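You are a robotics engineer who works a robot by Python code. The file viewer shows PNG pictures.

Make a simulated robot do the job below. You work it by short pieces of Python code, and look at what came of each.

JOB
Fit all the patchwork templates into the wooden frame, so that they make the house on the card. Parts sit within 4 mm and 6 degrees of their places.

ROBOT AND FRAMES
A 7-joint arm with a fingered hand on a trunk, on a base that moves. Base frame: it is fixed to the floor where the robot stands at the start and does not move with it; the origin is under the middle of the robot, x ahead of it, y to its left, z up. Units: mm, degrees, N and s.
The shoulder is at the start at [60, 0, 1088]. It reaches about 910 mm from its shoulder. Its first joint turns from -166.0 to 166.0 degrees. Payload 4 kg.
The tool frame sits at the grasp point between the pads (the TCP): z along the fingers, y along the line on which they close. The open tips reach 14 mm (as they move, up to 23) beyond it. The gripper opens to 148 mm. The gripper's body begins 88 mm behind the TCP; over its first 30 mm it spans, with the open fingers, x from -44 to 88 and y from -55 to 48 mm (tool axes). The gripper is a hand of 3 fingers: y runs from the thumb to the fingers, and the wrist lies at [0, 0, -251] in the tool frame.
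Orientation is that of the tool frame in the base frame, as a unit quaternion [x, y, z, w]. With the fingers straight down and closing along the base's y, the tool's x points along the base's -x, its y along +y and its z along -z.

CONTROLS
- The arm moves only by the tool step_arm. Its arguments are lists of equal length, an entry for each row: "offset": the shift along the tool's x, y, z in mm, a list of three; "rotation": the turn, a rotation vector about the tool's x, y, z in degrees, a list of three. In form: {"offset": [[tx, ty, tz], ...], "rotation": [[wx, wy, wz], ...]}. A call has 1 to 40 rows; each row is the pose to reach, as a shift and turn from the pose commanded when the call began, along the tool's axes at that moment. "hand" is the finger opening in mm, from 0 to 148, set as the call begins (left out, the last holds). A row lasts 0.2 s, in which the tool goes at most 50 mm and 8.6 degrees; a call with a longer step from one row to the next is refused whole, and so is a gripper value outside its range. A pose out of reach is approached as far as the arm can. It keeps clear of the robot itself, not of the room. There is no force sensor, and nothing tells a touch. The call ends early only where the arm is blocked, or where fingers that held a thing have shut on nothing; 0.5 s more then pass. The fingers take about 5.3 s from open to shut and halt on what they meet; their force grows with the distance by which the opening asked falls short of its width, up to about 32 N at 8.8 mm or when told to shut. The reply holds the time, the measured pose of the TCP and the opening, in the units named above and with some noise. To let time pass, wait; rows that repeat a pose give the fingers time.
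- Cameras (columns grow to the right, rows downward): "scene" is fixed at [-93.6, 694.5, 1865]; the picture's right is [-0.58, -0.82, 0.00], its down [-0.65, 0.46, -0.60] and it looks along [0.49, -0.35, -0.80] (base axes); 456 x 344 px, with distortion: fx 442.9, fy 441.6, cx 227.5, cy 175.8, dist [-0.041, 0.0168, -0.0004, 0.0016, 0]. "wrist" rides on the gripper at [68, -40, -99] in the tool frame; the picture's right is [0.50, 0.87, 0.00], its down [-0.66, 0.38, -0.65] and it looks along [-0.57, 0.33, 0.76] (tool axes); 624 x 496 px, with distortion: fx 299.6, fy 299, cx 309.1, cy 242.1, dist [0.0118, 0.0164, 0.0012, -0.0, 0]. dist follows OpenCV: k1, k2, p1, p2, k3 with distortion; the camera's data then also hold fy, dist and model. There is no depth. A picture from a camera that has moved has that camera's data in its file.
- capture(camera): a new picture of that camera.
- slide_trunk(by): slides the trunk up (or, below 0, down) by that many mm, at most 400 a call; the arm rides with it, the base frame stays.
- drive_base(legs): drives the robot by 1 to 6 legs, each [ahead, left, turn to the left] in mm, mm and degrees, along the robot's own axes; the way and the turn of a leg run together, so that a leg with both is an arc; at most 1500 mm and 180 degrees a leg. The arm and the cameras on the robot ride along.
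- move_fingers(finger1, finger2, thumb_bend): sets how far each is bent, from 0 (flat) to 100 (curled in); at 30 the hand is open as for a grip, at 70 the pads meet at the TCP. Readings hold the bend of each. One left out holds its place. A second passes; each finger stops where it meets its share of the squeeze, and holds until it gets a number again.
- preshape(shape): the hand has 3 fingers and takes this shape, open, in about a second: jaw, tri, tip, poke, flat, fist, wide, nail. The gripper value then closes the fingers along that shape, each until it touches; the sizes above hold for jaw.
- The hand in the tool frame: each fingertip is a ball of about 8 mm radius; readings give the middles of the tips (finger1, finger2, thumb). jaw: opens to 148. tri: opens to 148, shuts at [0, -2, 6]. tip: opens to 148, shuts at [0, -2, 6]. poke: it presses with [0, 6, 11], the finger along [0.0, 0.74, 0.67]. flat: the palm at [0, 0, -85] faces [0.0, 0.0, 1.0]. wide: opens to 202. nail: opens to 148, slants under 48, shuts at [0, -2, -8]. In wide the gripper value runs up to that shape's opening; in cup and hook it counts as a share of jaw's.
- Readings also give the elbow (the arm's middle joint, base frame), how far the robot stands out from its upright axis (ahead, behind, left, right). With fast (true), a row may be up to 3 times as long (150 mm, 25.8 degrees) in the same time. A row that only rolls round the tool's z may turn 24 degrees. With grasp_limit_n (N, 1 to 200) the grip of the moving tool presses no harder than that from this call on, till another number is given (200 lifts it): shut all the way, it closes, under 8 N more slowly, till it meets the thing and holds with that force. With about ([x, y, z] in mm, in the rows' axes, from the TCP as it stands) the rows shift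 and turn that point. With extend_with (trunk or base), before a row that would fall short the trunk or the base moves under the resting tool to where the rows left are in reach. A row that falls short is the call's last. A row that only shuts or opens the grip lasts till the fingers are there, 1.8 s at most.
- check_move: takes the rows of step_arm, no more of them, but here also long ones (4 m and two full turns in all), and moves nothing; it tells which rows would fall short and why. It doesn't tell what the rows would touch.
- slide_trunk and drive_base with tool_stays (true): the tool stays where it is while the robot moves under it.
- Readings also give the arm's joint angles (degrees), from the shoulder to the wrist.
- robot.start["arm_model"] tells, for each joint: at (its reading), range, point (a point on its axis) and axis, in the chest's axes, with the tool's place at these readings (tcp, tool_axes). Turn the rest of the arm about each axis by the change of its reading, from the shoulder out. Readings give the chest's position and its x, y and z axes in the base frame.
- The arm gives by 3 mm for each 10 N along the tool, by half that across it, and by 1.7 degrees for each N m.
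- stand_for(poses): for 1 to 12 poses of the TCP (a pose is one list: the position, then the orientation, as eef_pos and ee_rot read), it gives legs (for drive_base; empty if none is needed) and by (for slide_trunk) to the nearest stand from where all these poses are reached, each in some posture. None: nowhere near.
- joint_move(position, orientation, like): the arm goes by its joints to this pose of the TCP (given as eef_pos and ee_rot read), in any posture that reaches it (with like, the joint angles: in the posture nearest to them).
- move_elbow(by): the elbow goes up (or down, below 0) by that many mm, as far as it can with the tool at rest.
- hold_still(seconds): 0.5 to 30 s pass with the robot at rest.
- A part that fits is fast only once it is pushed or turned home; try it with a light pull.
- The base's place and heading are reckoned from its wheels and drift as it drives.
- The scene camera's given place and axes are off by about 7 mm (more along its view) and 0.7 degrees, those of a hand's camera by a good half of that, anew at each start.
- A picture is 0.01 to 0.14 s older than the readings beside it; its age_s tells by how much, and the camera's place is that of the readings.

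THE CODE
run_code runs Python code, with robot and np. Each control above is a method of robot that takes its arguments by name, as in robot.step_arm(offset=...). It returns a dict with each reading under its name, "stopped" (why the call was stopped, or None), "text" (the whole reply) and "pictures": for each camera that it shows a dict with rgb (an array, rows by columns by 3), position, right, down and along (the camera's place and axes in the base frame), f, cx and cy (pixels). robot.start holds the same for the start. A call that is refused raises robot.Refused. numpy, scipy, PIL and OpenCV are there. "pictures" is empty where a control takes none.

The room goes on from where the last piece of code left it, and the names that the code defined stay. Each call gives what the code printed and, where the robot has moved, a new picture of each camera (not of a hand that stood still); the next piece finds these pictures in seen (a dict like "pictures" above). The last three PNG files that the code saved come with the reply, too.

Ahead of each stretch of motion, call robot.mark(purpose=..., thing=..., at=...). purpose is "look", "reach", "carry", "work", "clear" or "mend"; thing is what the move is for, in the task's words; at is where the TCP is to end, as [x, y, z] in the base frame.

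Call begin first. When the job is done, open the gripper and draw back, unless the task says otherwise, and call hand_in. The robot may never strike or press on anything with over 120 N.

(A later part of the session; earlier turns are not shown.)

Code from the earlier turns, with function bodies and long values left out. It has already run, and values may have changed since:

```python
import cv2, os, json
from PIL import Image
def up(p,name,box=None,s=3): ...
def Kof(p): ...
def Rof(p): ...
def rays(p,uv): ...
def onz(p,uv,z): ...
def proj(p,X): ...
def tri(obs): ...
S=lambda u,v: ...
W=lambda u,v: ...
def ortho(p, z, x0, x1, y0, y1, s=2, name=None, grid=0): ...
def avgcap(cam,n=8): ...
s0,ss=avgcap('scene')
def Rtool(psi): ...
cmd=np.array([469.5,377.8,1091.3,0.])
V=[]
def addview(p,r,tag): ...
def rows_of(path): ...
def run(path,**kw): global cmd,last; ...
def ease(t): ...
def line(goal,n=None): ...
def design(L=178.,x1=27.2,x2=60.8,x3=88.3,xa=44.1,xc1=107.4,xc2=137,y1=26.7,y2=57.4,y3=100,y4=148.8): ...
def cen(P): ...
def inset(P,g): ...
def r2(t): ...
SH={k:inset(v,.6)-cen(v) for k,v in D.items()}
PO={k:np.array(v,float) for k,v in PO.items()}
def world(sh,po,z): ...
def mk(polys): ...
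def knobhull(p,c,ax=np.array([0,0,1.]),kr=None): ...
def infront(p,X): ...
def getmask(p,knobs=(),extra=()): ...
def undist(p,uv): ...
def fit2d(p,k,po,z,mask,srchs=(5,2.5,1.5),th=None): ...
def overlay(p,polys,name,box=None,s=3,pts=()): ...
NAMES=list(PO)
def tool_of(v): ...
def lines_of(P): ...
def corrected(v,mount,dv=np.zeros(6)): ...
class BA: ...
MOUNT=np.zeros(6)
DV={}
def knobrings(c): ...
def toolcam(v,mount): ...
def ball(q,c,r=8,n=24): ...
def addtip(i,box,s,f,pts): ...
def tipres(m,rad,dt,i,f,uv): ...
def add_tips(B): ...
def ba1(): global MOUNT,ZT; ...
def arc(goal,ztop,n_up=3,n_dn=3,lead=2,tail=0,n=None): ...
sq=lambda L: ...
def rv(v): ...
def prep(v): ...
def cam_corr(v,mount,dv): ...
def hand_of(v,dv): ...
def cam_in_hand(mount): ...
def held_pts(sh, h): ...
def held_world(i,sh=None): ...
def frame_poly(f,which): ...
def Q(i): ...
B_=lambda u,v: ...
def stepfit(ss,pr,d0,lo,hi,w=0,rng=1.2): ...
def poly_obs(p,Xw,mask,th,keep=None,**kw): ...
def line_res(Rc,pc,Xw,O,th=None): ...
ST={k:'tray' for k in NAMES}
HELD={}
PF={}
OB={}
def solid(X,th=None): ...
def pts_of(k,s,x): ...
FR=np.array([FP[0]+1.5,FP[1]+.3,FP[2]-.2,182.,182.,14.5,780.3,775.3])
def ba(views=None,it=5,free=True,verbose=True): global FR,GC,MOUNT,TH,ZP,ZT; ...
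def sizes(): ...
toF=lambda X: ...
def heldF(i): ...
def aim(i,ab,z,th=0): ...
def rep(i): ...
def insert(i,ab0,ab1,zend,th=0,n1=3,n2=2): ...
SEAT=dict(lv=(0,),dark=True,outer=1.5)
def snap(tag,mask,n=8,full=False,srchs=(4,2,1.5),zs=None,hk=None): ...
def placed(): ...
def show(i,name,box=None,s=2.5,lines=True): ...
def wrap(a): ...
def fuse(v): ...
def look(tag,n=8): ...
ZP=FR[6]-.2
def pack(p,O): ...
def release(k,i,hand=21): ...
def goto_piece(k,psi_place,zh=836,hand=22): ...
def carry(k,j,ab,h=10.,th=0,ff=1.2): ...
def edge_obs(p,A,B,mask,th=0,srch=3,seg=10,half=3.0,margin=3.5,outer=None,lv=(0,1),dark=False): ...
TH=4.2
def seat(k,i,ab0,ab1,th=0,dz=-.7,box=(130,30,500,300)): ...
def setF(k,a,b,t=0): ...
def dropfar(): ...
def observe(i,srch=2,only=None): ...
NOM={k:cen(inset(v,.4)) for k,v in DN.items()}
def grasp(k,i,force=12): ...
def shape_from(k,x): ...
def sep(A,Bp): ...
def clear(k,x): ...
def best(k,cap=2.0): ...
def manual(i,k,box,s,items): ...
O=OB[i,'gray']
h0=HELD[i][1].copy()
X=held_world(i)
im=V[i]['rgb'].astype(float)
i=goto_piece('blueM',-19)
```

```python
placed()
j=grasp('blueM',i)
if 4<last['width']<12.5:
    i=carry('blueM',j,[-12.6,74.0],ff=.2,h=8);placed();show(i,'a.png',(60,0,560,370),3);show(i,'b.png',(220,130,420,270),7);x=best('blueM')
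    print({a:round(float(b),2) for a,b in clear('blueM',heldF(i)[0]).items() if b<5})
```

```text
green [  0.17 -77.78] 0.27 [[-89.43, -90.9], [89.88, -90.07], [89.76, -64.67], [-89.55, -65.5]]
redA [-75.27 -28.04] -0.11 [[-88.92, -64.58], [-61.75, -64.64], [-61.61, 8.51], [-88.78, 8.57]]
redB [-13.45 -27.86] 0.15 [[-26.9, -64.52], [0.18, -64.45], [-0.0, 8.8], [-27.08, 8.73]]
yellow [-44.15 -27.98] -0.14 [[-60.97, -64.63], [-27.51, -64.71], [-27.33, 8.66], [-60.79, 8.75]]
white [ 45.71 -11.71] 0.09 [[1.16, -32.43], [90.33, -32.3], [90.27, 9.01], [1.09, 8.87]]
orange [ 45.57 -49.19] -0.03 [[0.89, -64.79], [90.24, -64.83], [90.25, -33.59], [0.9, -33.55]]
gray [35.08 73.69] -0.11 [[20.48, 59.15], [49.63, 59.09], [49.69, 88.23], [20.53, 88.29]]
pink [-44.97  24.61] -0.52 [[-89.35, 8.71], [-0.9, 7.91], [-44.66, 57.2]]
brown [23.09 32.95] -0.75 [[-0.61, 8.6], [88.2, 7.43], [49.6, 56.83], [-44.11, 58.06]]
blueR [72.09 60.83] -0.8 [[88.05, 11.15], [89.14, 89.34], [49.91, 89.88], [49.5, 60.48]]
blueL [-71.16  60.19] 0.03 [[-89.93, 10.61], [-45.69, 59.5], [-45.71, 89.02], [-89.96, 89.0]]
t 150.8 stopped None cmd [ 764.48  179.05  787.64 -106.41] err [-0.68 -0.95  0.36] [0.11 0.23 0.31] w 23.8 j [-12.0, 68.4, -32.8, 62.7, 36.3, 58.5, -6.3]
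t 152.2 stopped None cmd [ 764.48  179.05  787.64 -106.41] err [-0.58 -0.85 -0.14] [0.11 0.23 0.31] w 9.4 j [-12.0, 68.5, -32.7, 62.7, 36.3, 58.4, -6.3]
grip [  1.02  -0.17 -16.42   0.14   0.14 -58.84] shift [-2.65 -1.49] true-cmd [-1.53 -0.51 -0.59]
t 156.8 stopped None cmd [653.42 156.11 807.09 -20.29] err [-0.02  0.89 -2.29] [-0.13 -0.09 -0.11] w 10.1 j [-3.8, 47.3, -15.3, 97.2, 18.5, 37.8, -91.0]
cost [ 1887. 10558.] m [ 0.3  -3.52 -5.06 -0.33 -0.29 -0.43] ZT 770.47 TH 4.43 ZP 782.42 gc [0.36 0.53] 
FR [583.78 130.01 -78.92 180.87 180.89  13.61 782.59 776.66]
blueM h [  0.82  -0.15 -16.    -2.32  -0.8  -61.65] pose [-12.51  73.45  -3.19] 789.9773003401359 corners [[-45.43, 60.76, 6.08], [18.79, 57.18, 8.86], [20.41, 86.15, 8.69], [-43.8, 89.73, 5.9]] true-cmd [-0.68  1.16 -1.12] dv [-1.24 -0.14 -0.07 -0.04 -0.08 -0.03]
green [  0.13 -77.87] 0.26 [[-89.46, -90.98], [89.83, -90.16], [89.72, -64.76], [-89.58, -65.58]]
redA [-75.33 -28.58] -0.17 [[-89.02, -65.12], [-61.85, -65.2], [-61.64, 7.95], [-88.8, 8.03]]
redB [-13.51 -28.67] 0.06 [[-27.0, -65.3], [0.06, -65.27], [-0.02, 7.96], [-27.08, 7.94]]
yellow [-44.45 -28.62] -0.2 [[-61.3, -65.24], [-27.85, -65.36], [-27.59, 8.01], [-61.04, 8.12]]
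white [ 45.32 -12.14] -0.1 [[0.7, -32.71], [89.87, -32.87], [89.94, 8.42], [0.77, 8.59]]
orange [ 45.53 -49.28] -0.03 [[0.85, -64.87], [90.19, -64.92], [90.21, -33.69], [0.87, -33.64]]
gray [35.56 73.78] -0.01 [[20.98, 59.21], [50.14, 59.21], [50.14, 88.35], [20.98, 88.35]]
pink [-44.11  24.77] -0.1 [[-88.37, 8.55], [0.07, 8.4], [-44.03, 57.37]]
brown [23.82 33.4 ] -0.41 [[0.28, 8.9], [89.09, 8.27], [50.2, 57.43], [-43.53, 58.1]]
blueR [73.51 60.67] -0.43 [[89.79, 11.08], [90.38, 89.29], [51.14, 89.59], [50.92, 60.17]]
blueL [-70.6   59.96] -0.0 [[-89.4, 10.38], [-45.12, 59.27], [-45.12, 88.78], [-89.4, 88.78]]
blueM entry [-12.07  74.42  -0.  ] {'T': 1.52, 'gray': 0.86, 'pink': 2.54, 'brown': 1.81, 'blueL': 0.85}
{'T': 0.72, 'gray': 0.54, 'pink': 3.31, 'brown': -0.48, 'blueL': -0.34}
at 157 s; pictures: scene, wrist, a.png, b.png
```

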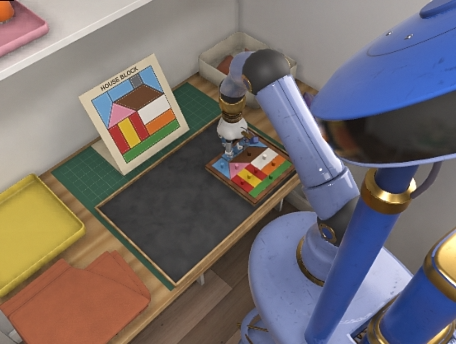

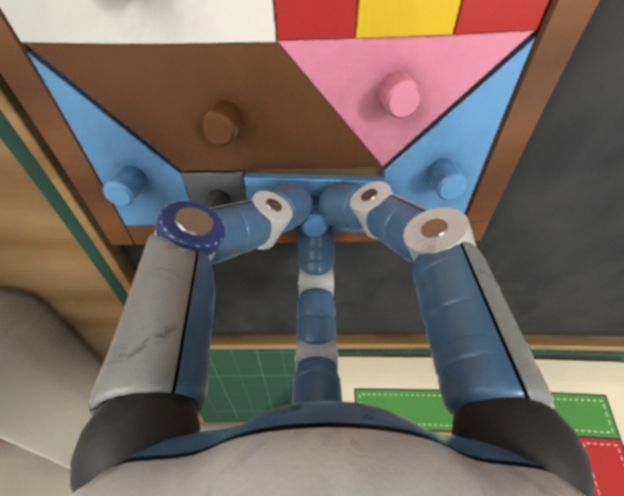

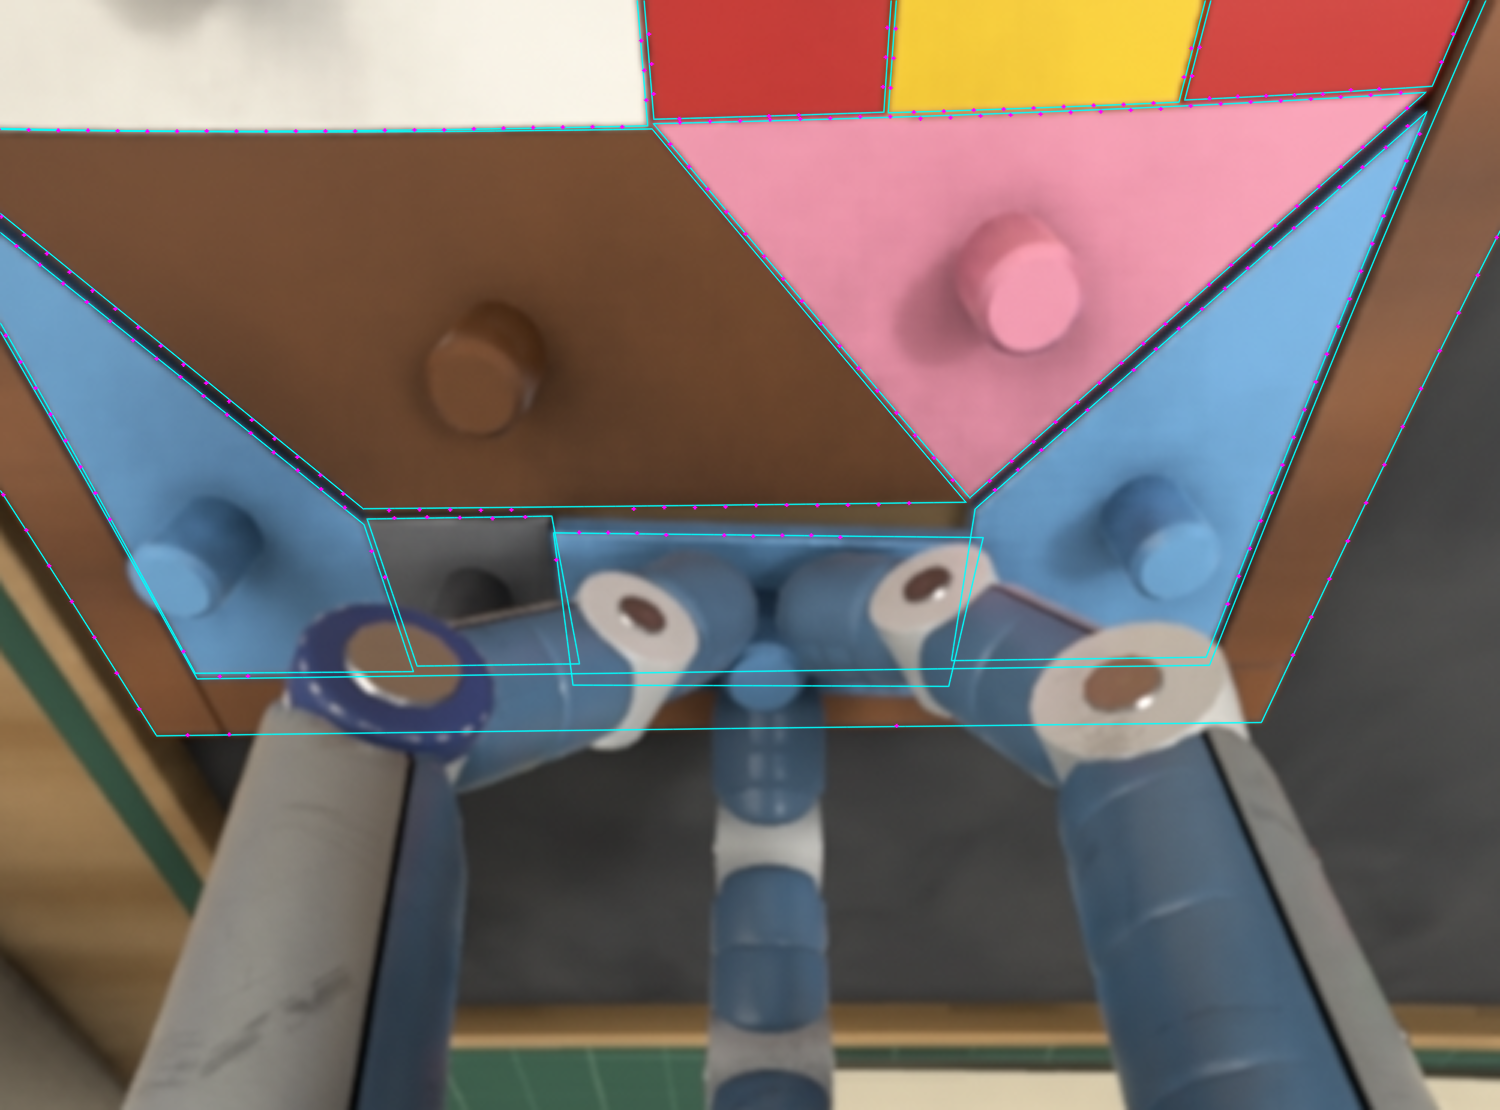

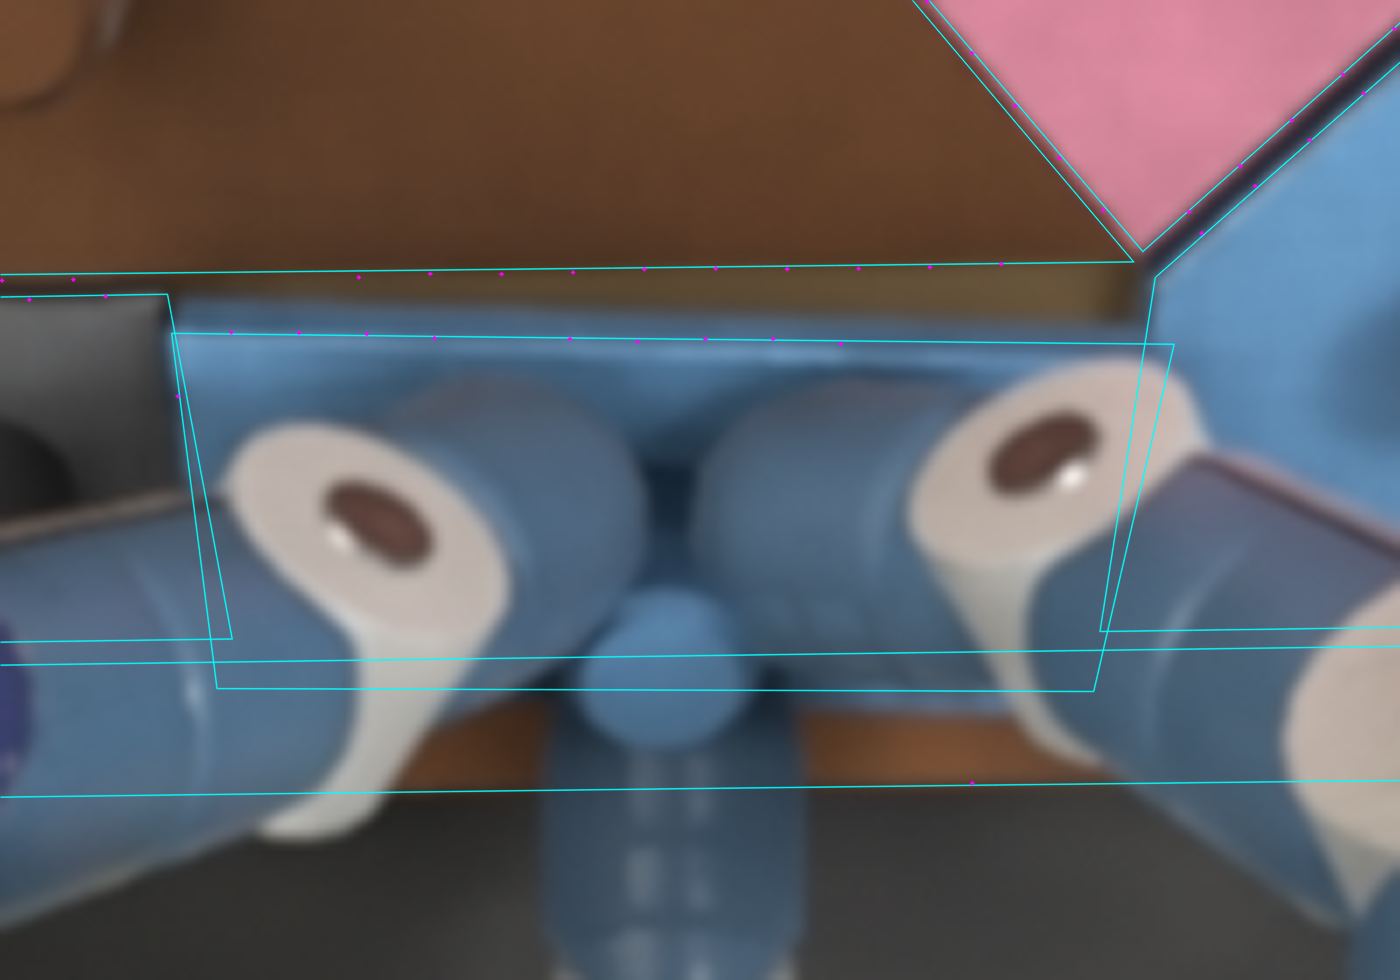

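```python
for n_,nm in((j,'a.png'),(i,'b.png')):
    im=V[n_]['rgb'].astype(float);up(np.clip(im*1.4,0,255).astype(np.uint8),nm,(220,150,420,250),8)
im=V[i]['rgb'].astype(float)
print('knob row',im[226:229,298:333].mean(0)[:,2].round())
print('end',im[177:183,238:252].mean(0).round().T)
print('end2',im[190:196,238:252].mean(0).round().T)
for c in(255,285,315,345,368): print(c,im[164:184,c-3:c+4].mean(1)[:,2].round())
```

```text
knob row [ 49.  50.  60.  75.  95. 120. 139. 147. 148. 148. 150. 150. 150. 150. 150. 150. 149. 149. 148. 146. 145. 144. 143. 142. 141. 140. 134. 121. 105.  88.  69.
  55.  52.  56.  64.]
end [[ 79.  75.  71.  67.  59.  58.  77.  98. 103. 100.  98.  96.  96.  95.]
 [ 79.  75.  71.  68.  65.  72. 104. 133. 144. 143. 140. 138. 136. 136.]
 [ 80.  76.  72.  71.  71.  86. 127. 164. 178. 179. 176. 174. 172. 172.]]
end2 [[ 55.  54.  52.  52.  52.  50.  49.  55.  66.  72.  72.  71.  71.  70.]
 [ 55.  54.  52.  52.  52.  52.  54.  68.  88. 100. 102. 102. 101.  99.]
 [ 55.  54.  52.  53.  53.  54.  60.  81. 107. 123. 128. 128. 128. 124.]]
255 [ 38.  37.  37.  36.  36.  37.  42.  52.  73.  99. 114. 119. 126. 148. 173. 180. 177. 174. 169. 164.]
285 [ 37.  37.  36.  34.  37.  44.  47.  49.  58.  78. 102. 117. 123. 130. 144. 152. 141. 126. 118. 111.]
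315 [ 38.  37.  36.  39.  44.  49.  50.  50.  52.  61.  81. 103. 118. 127. 142. 164. 174. 162. 150. 144.]
345 [ 38.  38.  37.  40.  49.  54.  55.  55.  55.  59.  70.  90. 109. 120. 125. 134. 145. 140. 116.  98.]
368 [ 39.  40.  42.  49.  56.  59.  59.  58.  58.  59.  65.  79.  98. 114. 124. 133. 149. 165. 169. 168.]
at 157 s; pictures: a.png, b.png
```

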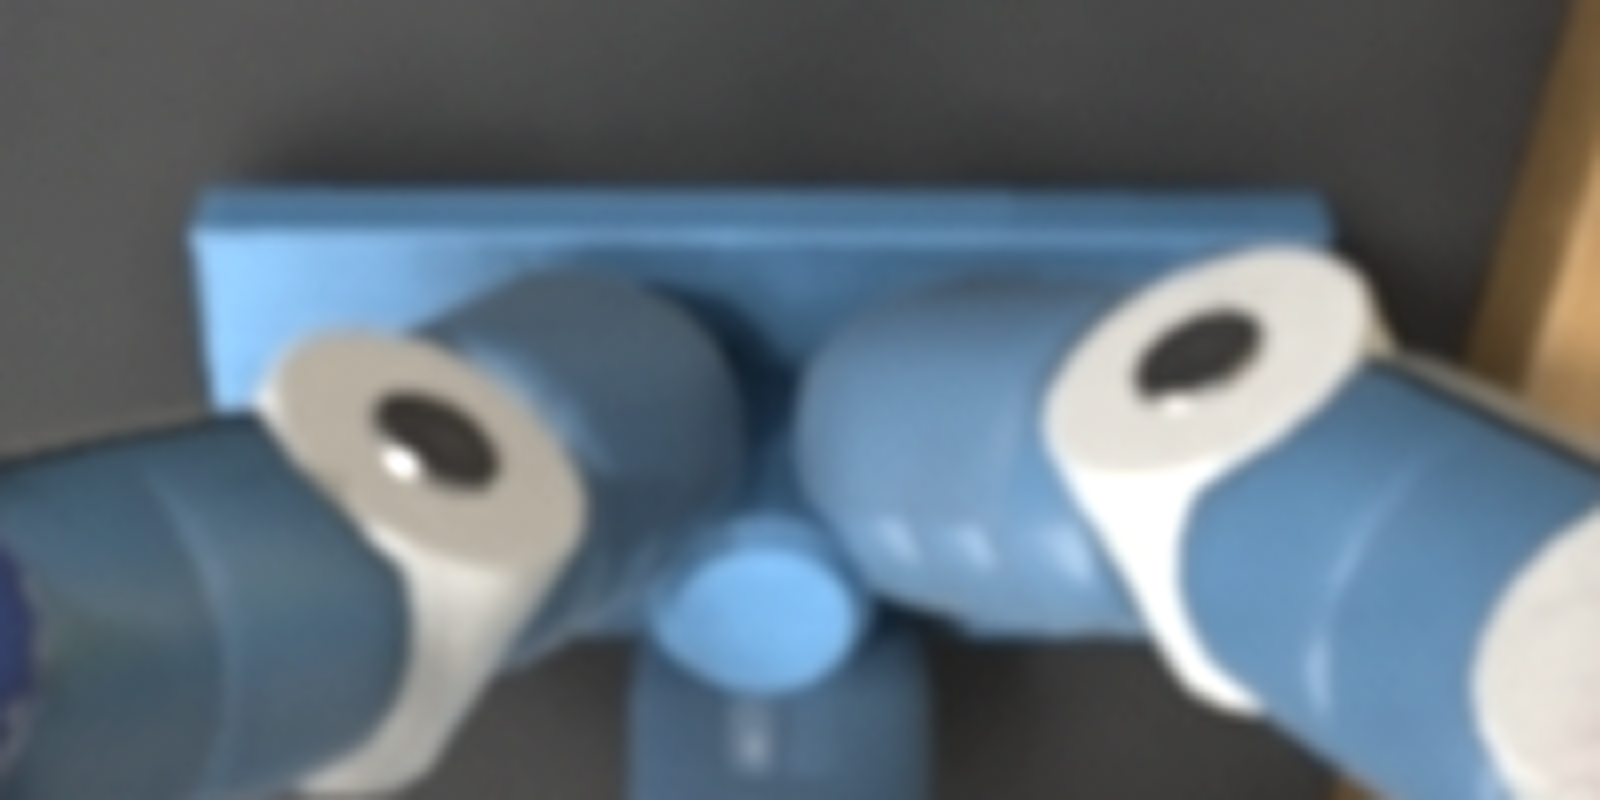

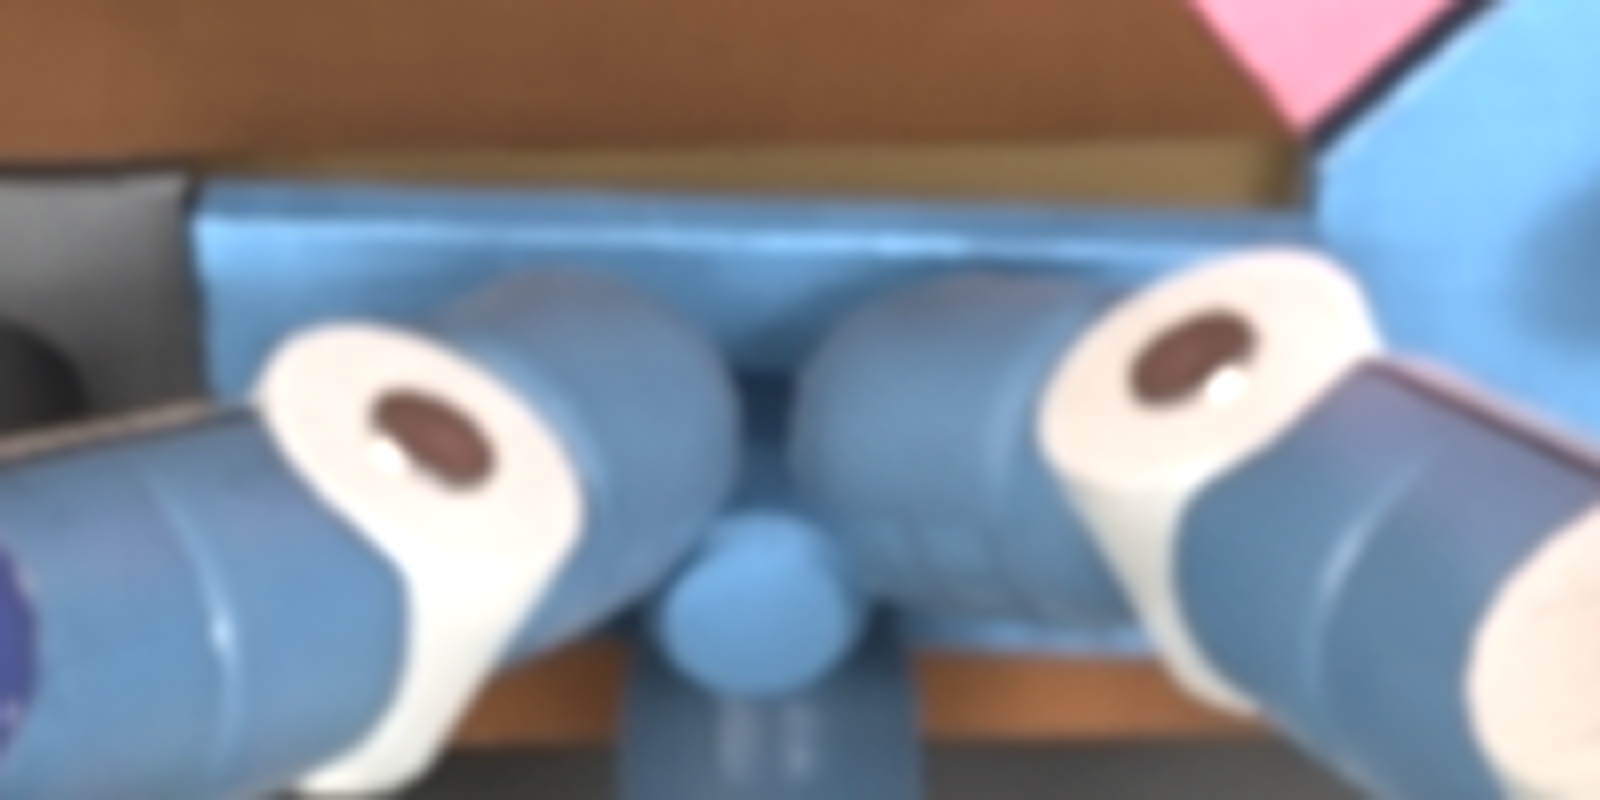

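```python
def only_manual(i,k,items):
    O=OB[i,k];OB[i,k]={a:b[:0] for a,b in O.items()};manual(i,k,(0,0),1,items)
Z=lambda u,v:(220+(u+.5)/8-.5,150+(v+.5)/8-.5)
TILT=.4
only_manual(j,'blueM',[(0,1,Z(240,186)),(0,1,Z(760,186)),(0,1,Z(1280,190)),(0,0,Z(240,228)),(0,0,Z(760,228)),(1,0,Z(191,250)),(1,0,Z(210,390)),(3,0,Z(1337,236)),(2,0,Z(1050,634)),(2,0,Z(600,634))])
ba([j],free=False);print(HELD[j],line_res(*cam_in_hand(MOUNT),held_pts(SH['blueM'],HELD[j][1]),OB[j,'blueM']))
only_manual(i,'blueM',[(0,1,(255,172.3)),(0,1,(285,173.3)),(0,1,(315,174.2)),(0,1,(345,174.9)),(0,1,(368,175.6)),(0,0,(255,177.1)),(0,0,(315,178.6)),(0,0,(368,180.1)),(1,0,(243.9,179.5)),(1,0,(245.4,192.5)),(2,0,Z(1030,651))])
ba([i],free=False);rep(i);print(line_res(*cam_in_hand(MOUNT),held_pts(SH['blueM'],HELD[i][1]),OB[i,'blueM']))
print('gray corner',toF(onz(Q(i),[Z(188,178)],ZP)),'blueL corner',toF(onz(Q(i),[Z(1321,160),Z(1315,205)],ZP)))
x=best('blueM')
```

```text
('blueM', array([  1.1 ,  -0.64, -15.93,   0.27,  -0.18, -59.57])) [ 0.38  0.45 -0.04 -0.1  -0.02  0.51  1.05  0.04  0.14  0.3 ]
blueM h [  1.34  -0.51 -15.7   -0.38  -0.6  -61.69] pose [-12.22  73.85  -3.22] 790.2739228074599 corners [[-45.16, 61.18, 7.2], [19.1, 57.56, 7.96], [20.73, 86.53, 8.16], [-43.53, 90.15, 7.4]] true-cmd [-0.67  1.14 -1.11] dv [-1.23 -0.16 -0.07 -0.03 -0.06 -0.02]
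[ 0.04 -0.11 -0.18 -0.06 -0.14  0.07  0.22  0.14  0.28  0.4   0.85]
gray corner [[21.2  59.37]] blueL corner [[-45.19  59.5 ]
 [-45.26  62.42]]
blueM entry [-12.04  74.44  -0.  ] {'T': 1.5, 'gray': 0.81, 'pink': 2.54, 'brown': 1.86, 'blueL': 0.8}
at 157 s; pictures: none, as the robot has not moved
```

```python
h0=HELD[i][1].copy()
g=aim(i,[-12.3,74.3],FR[6]+5.7,-.15)
r=run([g])
i=snap('blueM_over2',7,srchs=(2,1.5));rep(i)
im=V[i]['rgb'].astype(float);up(np.clip(im*1.4,0,255).astype(np.uint8),'b.png',(220,150,420,250),8)
print('end',im[177:183,238:252].mean(0).round().T[2])
for c in(255,315,368): print(c,im[164:184,c-3:c+4].mean(1)[:,2].round())
OB.pop((i,'blueM'),None);HELD[i]=('blueM',h0);rep(i)
print({a:round(float(b),2) for a,b in clear('blueM',heldF(i)[0]).items() if b<5})
```

```text
t 157.3 stopped None cmd [653.84 156.27 805.11 -17.21] err [-0.24  0.03 -0.51] [-0.02 -0.11 -0.04] w 10.0 j [-3.2, 47.4, -14.5, 97.0, 17.6, 37.7, -93.4]
blueM h [  0.91  -0.38 -15.83  -0.53  -0.17 -61.44] pose [-11.81  74.29   0.05] 788.8291393221975 corners [[-43.99, 59.75, 5.93], [20.39, 59.8, 6.59], [20.36, 88.82, 6.54], [-44.01, 88.77, 5.88]] true-cmd [-0.18  0.35 -0.45] dv [-0.07 -0.19  0.11 -0.03 -0.08 -0.04]
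end [ 75.  72.  69.  66.  64.  76. 108. 142. 158. 161. 161. 160. 162. 164.]
255 [ 38.  38.  39.  43.  45.  46.  52.  66.  88. 105. 113. 119. 138. 164. 175. 173. 169. 165. 160. 154.]
315 [ 36.  35.  35.  38.  45.  49.  49.  49.  52.  61.  80. 102. 115. 124. 137. 160. 172. 160. 147. 141.]
368 [ 40.  40.  39.  38.  38.  43.  53.  57.  56.  56.  57.  65.  82. 101. 114. 118. 124. 143. 163. 167.]
blueM h [  1.34  -0.51 -15.7   -0.38  -0.6  -61.69] pose [-11.48  74.68  -0.2 ] 788.9579574415264 corners [[-43.72, 60.28, 5.9], [20.65, 60.05, 6.65], [20.75, 89.07, 6.82], [-43.62, 89.3, 6.08]] true-cmd [-0.18  0.35 -0.45] dv [-0.07 -0.19  0.11 -0.03 -0.08 -0.04]
{'T': 1.15, 'gray': 0.27, 'pink': 2.88, 'brown': 2.16, 'blueL': 1.36}
at 157 s; pictures: scene, wrist, b.png
```

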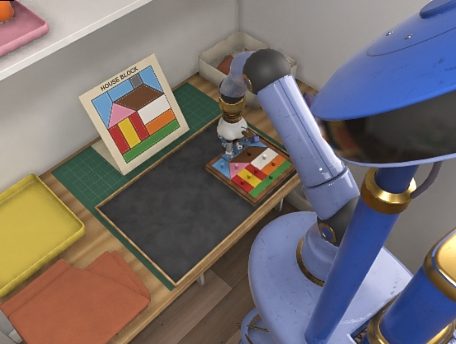

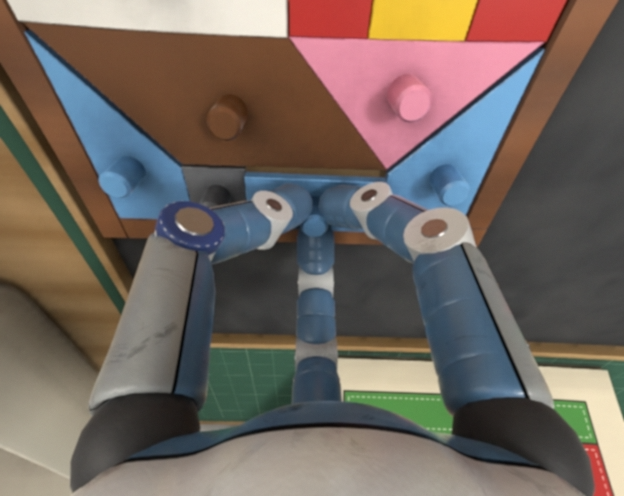

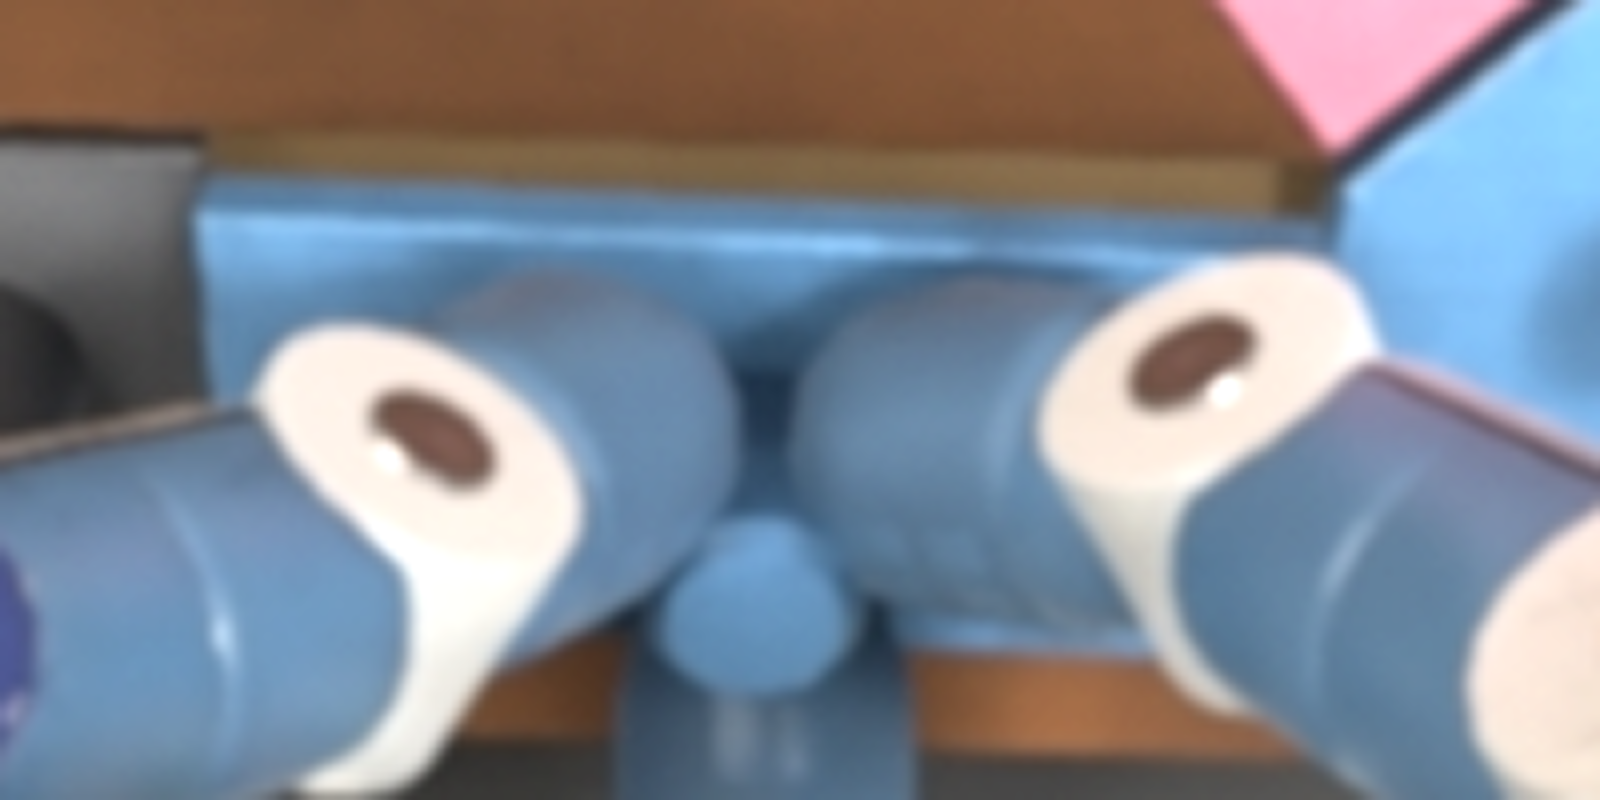

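```python
off=hand_of(V[i],DV[i])[1][2]-V[i]['cmd'][2]
g=aim(i,[-12.15,74.4],FR[6]-.6+.7*off,.25)
path=[]
for f in(.12,.55,1): q=g.copy();q[2]=cmd[2]+(g[2]-cmd[2])*f;path.append(q)
r=run(path)
i=snap('blueM_in',7,zs=.3,hk=SEAT,srchs=(2,1.5));rep(i)
im=V[i]['rgb'].astype(float);up(np.clip(im*1.4,0,255).astype(np.uint8),'b.png',(220,150,420,250),8)
```

```text
t 158.2 stopped None cmd [653.44 156.88 797.83 -16.76] err [-0.84  0.22 -0.03] [-0.03 -0.23 -0.03] w 10.0 j [-2.9, 48.1, -14.1, 96.8, 17.5, 37.1, -93.9]
blueM h [  0.72  -0.41 -15.71  -0.51  -0.16 -60.75] pose [-11.99  74.01   1.34] 783.2113575441148 corners [[-43.83, 58.75, 0.35], [20.53, 60.26, 0.95], [19.85, 89.26, 0.88], [-44.51, 87.76, 0.28]] true-cmd [ 0.1  -0.18  1.09] dv [ 0.2   0.5   0.37  0.02  0.03 -0.05]
at 158 s; pictures: scene, wrist, b.png
```

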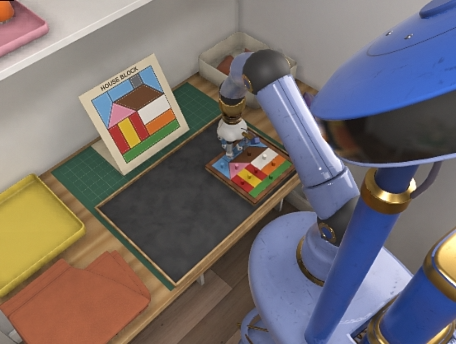

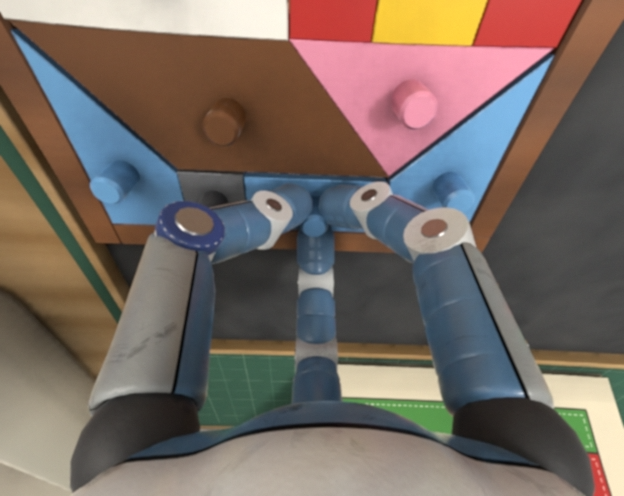

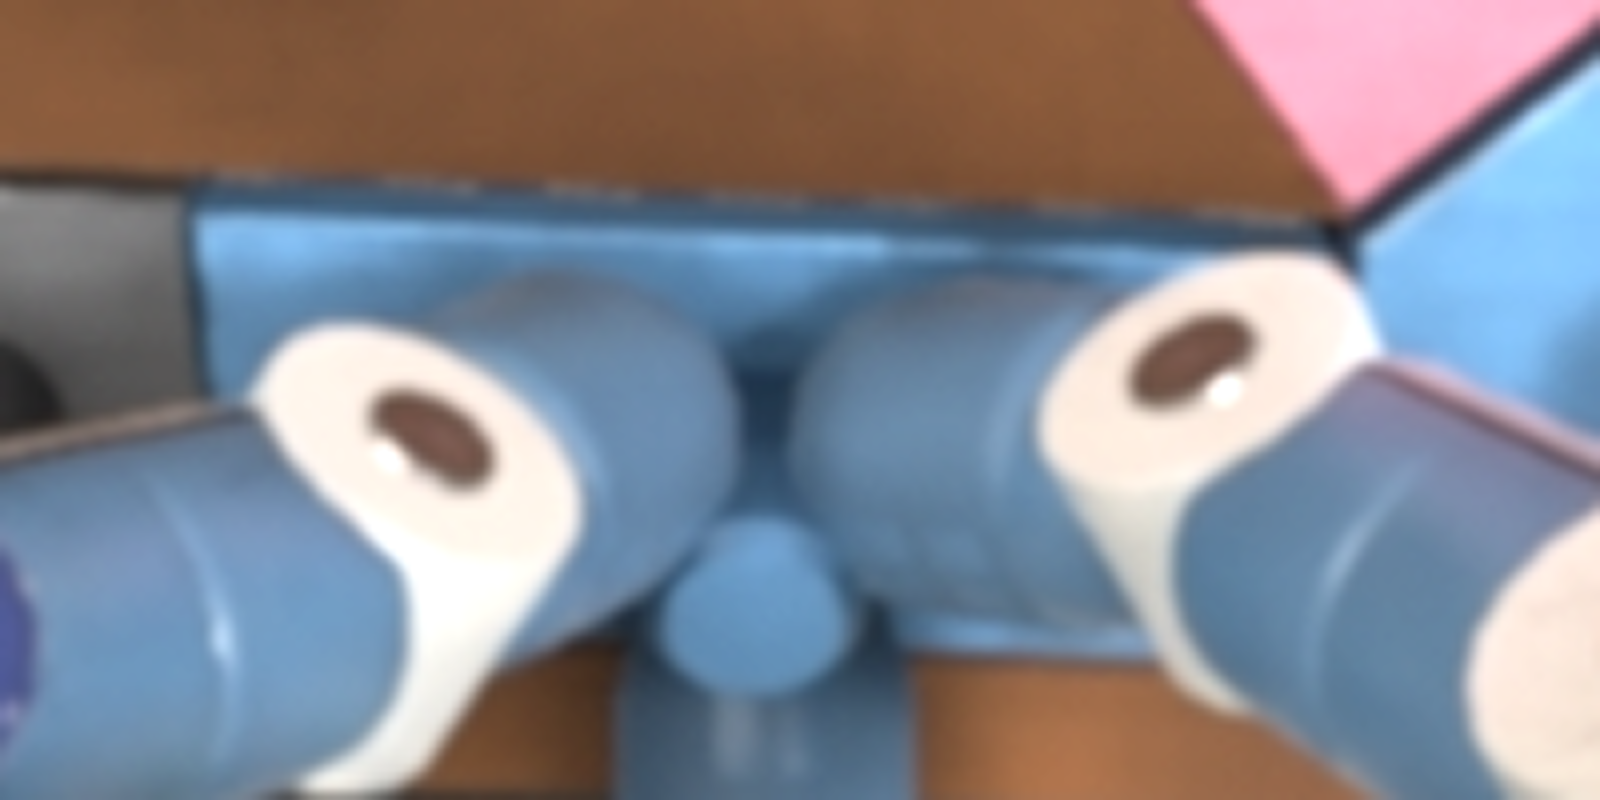

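```python
release('blueM',i,20);setF('blueM',-12.0,74.4,0)
robot.mark(purpose='clear',thing='wooden frame',at=[540,125,940])
path=[];c0=cmd.copy();g=np.array([540,125,940,-19.]);N=11
for n_ in range(1,N+1):
    q=c0+(g-c0)*ease((n_-2)/(N-2));t=n_/N;q[2]=c0[2]+(g[2]-c0[2])*np.sin(t*np.pi/2)**1.2;path.append(q)
r=run(path,hand=91)
i=snap('final',91,n=12,srchs=(3,2,1.5),full=True)
for k in NAMES:
    po=PF[ST[k]];d=toF(po)-NOM[k];print(k,d,np.linalg.norm(d).round(2),round(wrap(po[2]-FR[2]),2))
up(V[i],'a.png',(130,0,500,270),4)
ortho(Q(i),ZP,450,720,-5,265,4,'b.png')
sf,_=avgcap('scene',4);Image.fromarray(cv2.resize(np.hstack([s0['rgb'],sf['rgb']]),None,fx=1.75,fy=1.75,interpolation=cv2.INTER_CUBIC)).save('c.png')
```

```text
t 159.4 stopped None cmd [653.44 156.88 797.83 -16.76] err [-0.74  0.22 -0.33] [-0.03 -0.23 -0.15] w 19.3 j [-2.9, 48.2, -14.1, 96.9, 17.5, 37.0, -93.9]
t 161.9 stopped None cmd [540. 125. 940. -19.] err [-0.1  0.6 -0.4] [ 0.19 -0.26  0.24] w 90.4 j [-4.7, 18.6, -21.9, 119.0, 10.2, 43.8, -94.8]
cost [ 2131. 11487.] m [ 0.27 -3.5  -5.16 -0.33 -0.29 -0.43] ZT 770.58 TH 4.41 ZP 782.56 gc [0.38 0.48] 
FR [583.77 130.02 -78.93 180.88 180.91  13.6  782.7  776.77]
green [ 0.1  -0.16] 0.19 -0.02
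redA [ 0.68 -0.9 ] 1.12 0.07
redB [ 0.54 -0.87] 1.02 -0.15
yellow [ 0.89 -1.08] 1.39 0.01
white [ 0.15 -0.45] 0.47 0.23
orange [ 0.34 -0.83] 0.89 0.21
gray [ 0.8  -1.01] 1.29 -0.04
pink [ 1.41 -1.7 ] 2.21 0.18
brown [ 0.36 -1.46] 1.51 -0.29
blueM [1.36 0.43] 1.43 -0.18
blueR [0.28 0.87] 0.91 -0.43
blueL [0.09 0.09] 0.13 0.5
at 162 s; pictures: scene, wrist, a.png, b.png, c.png
```

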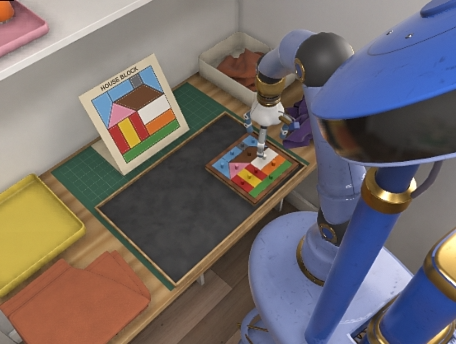

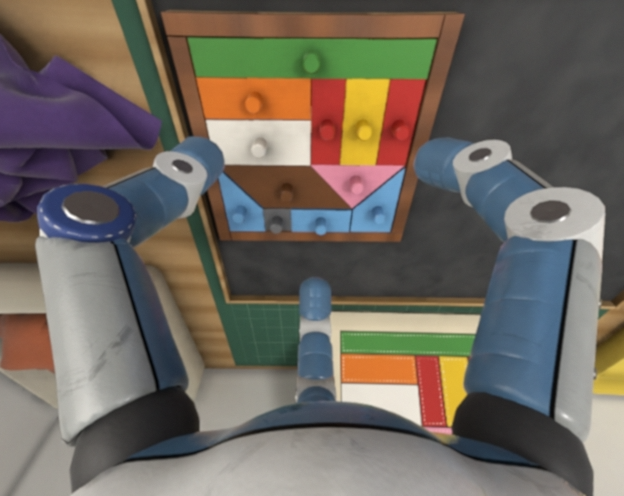

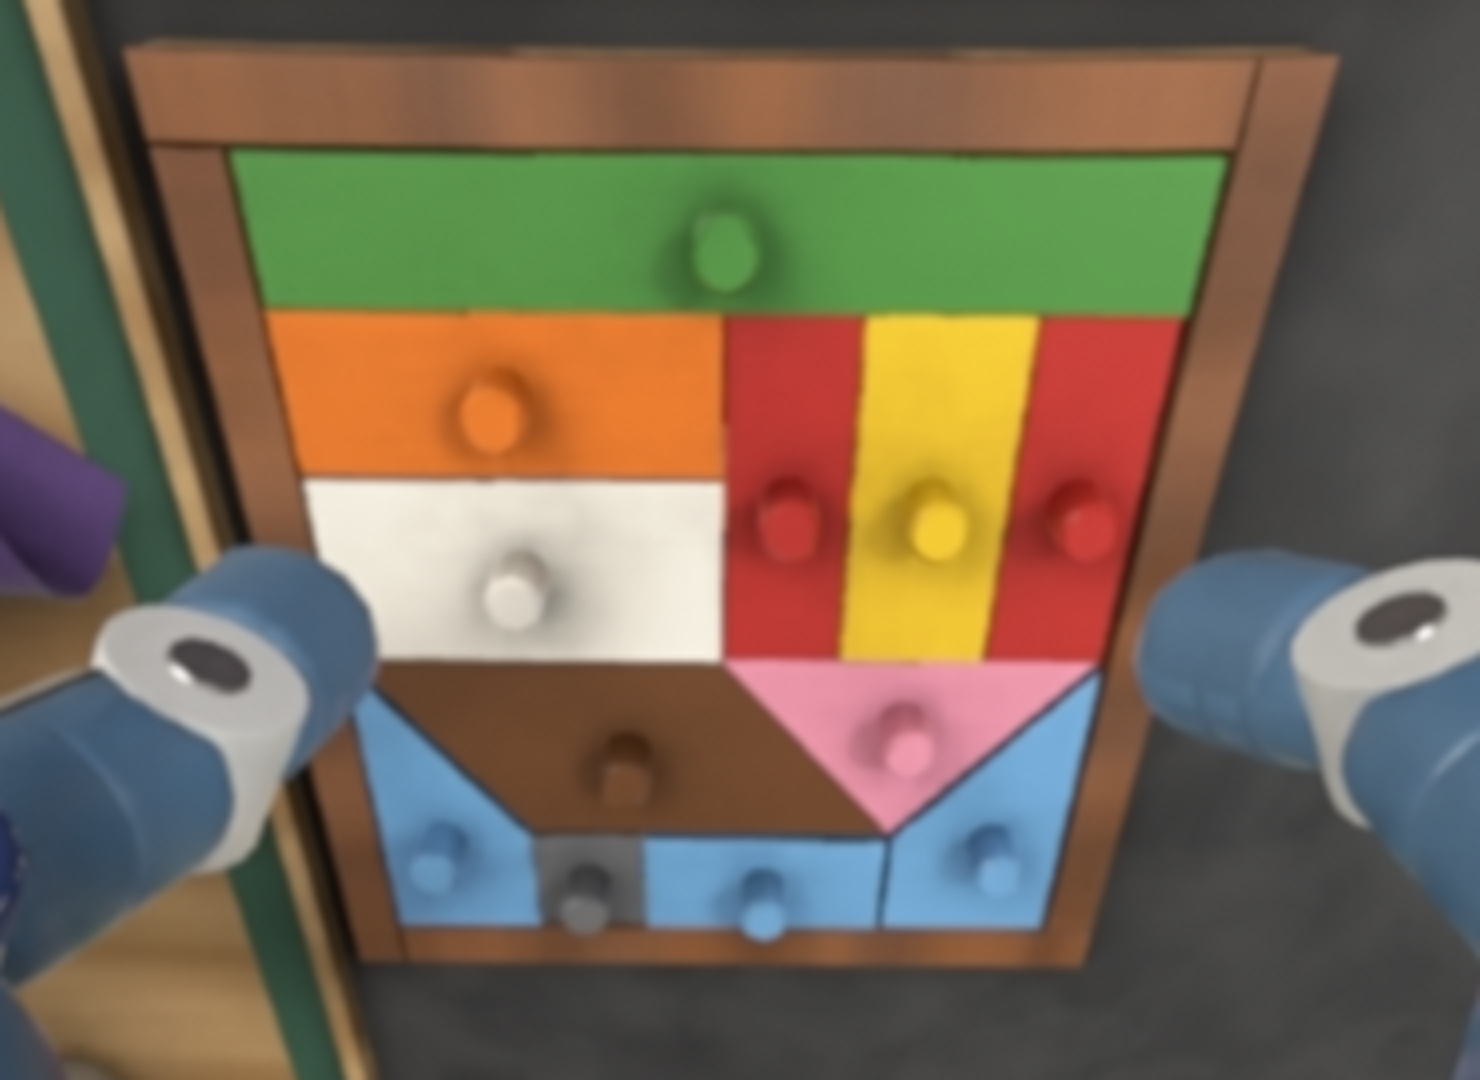

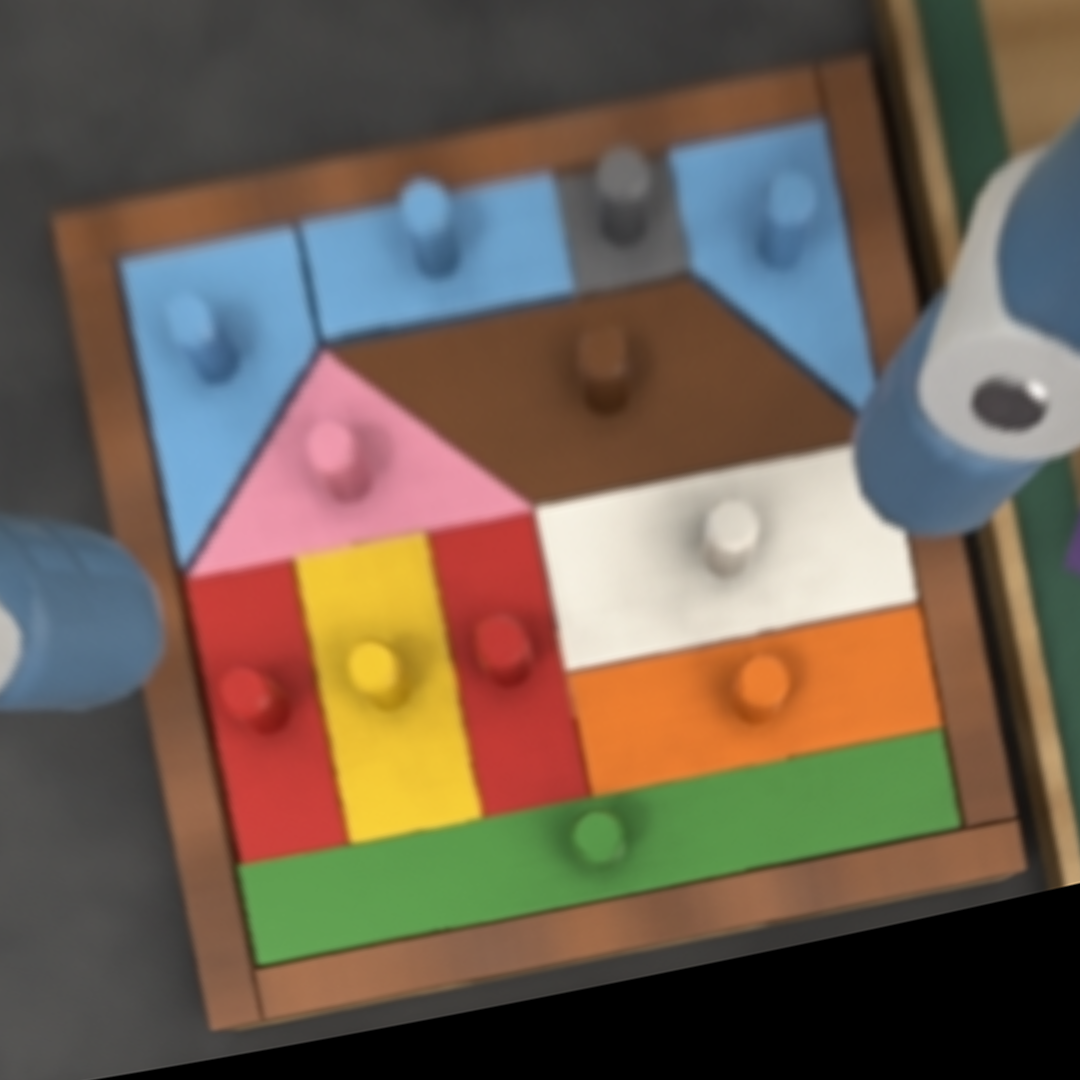

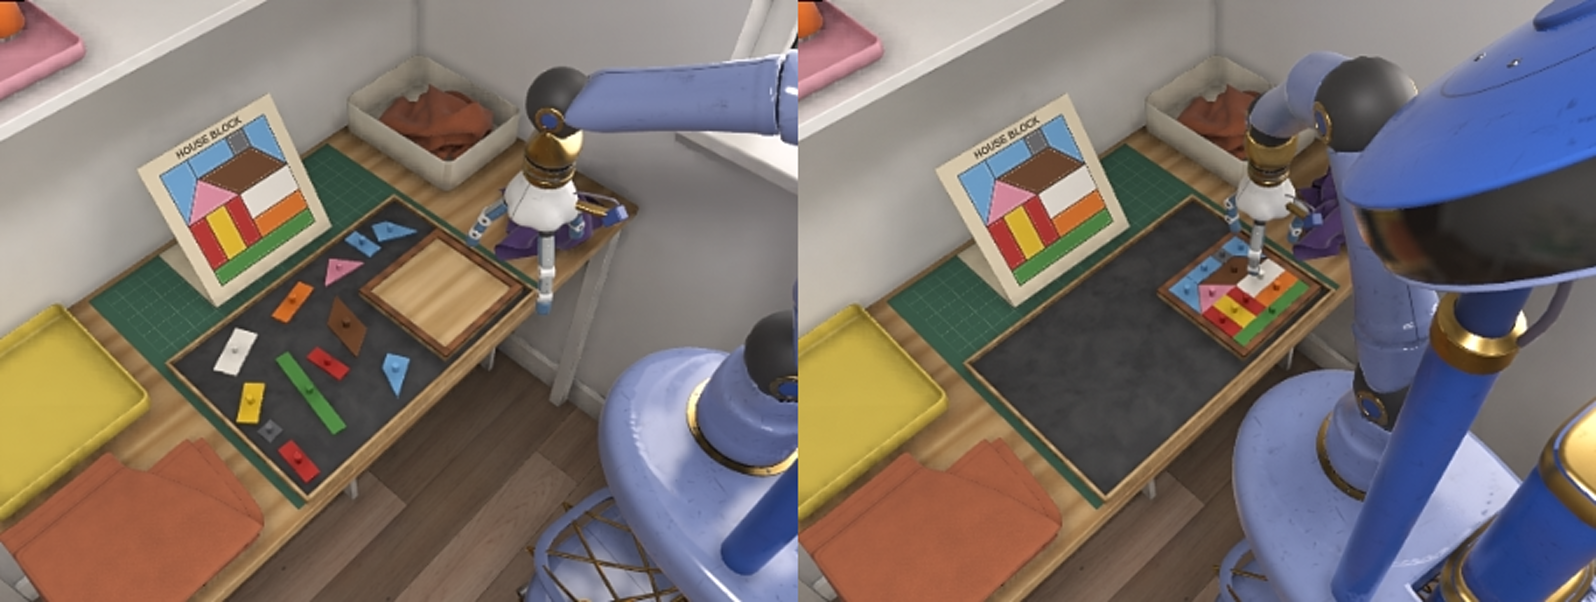

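Request:
hand_in()

```text
Handed in.
```

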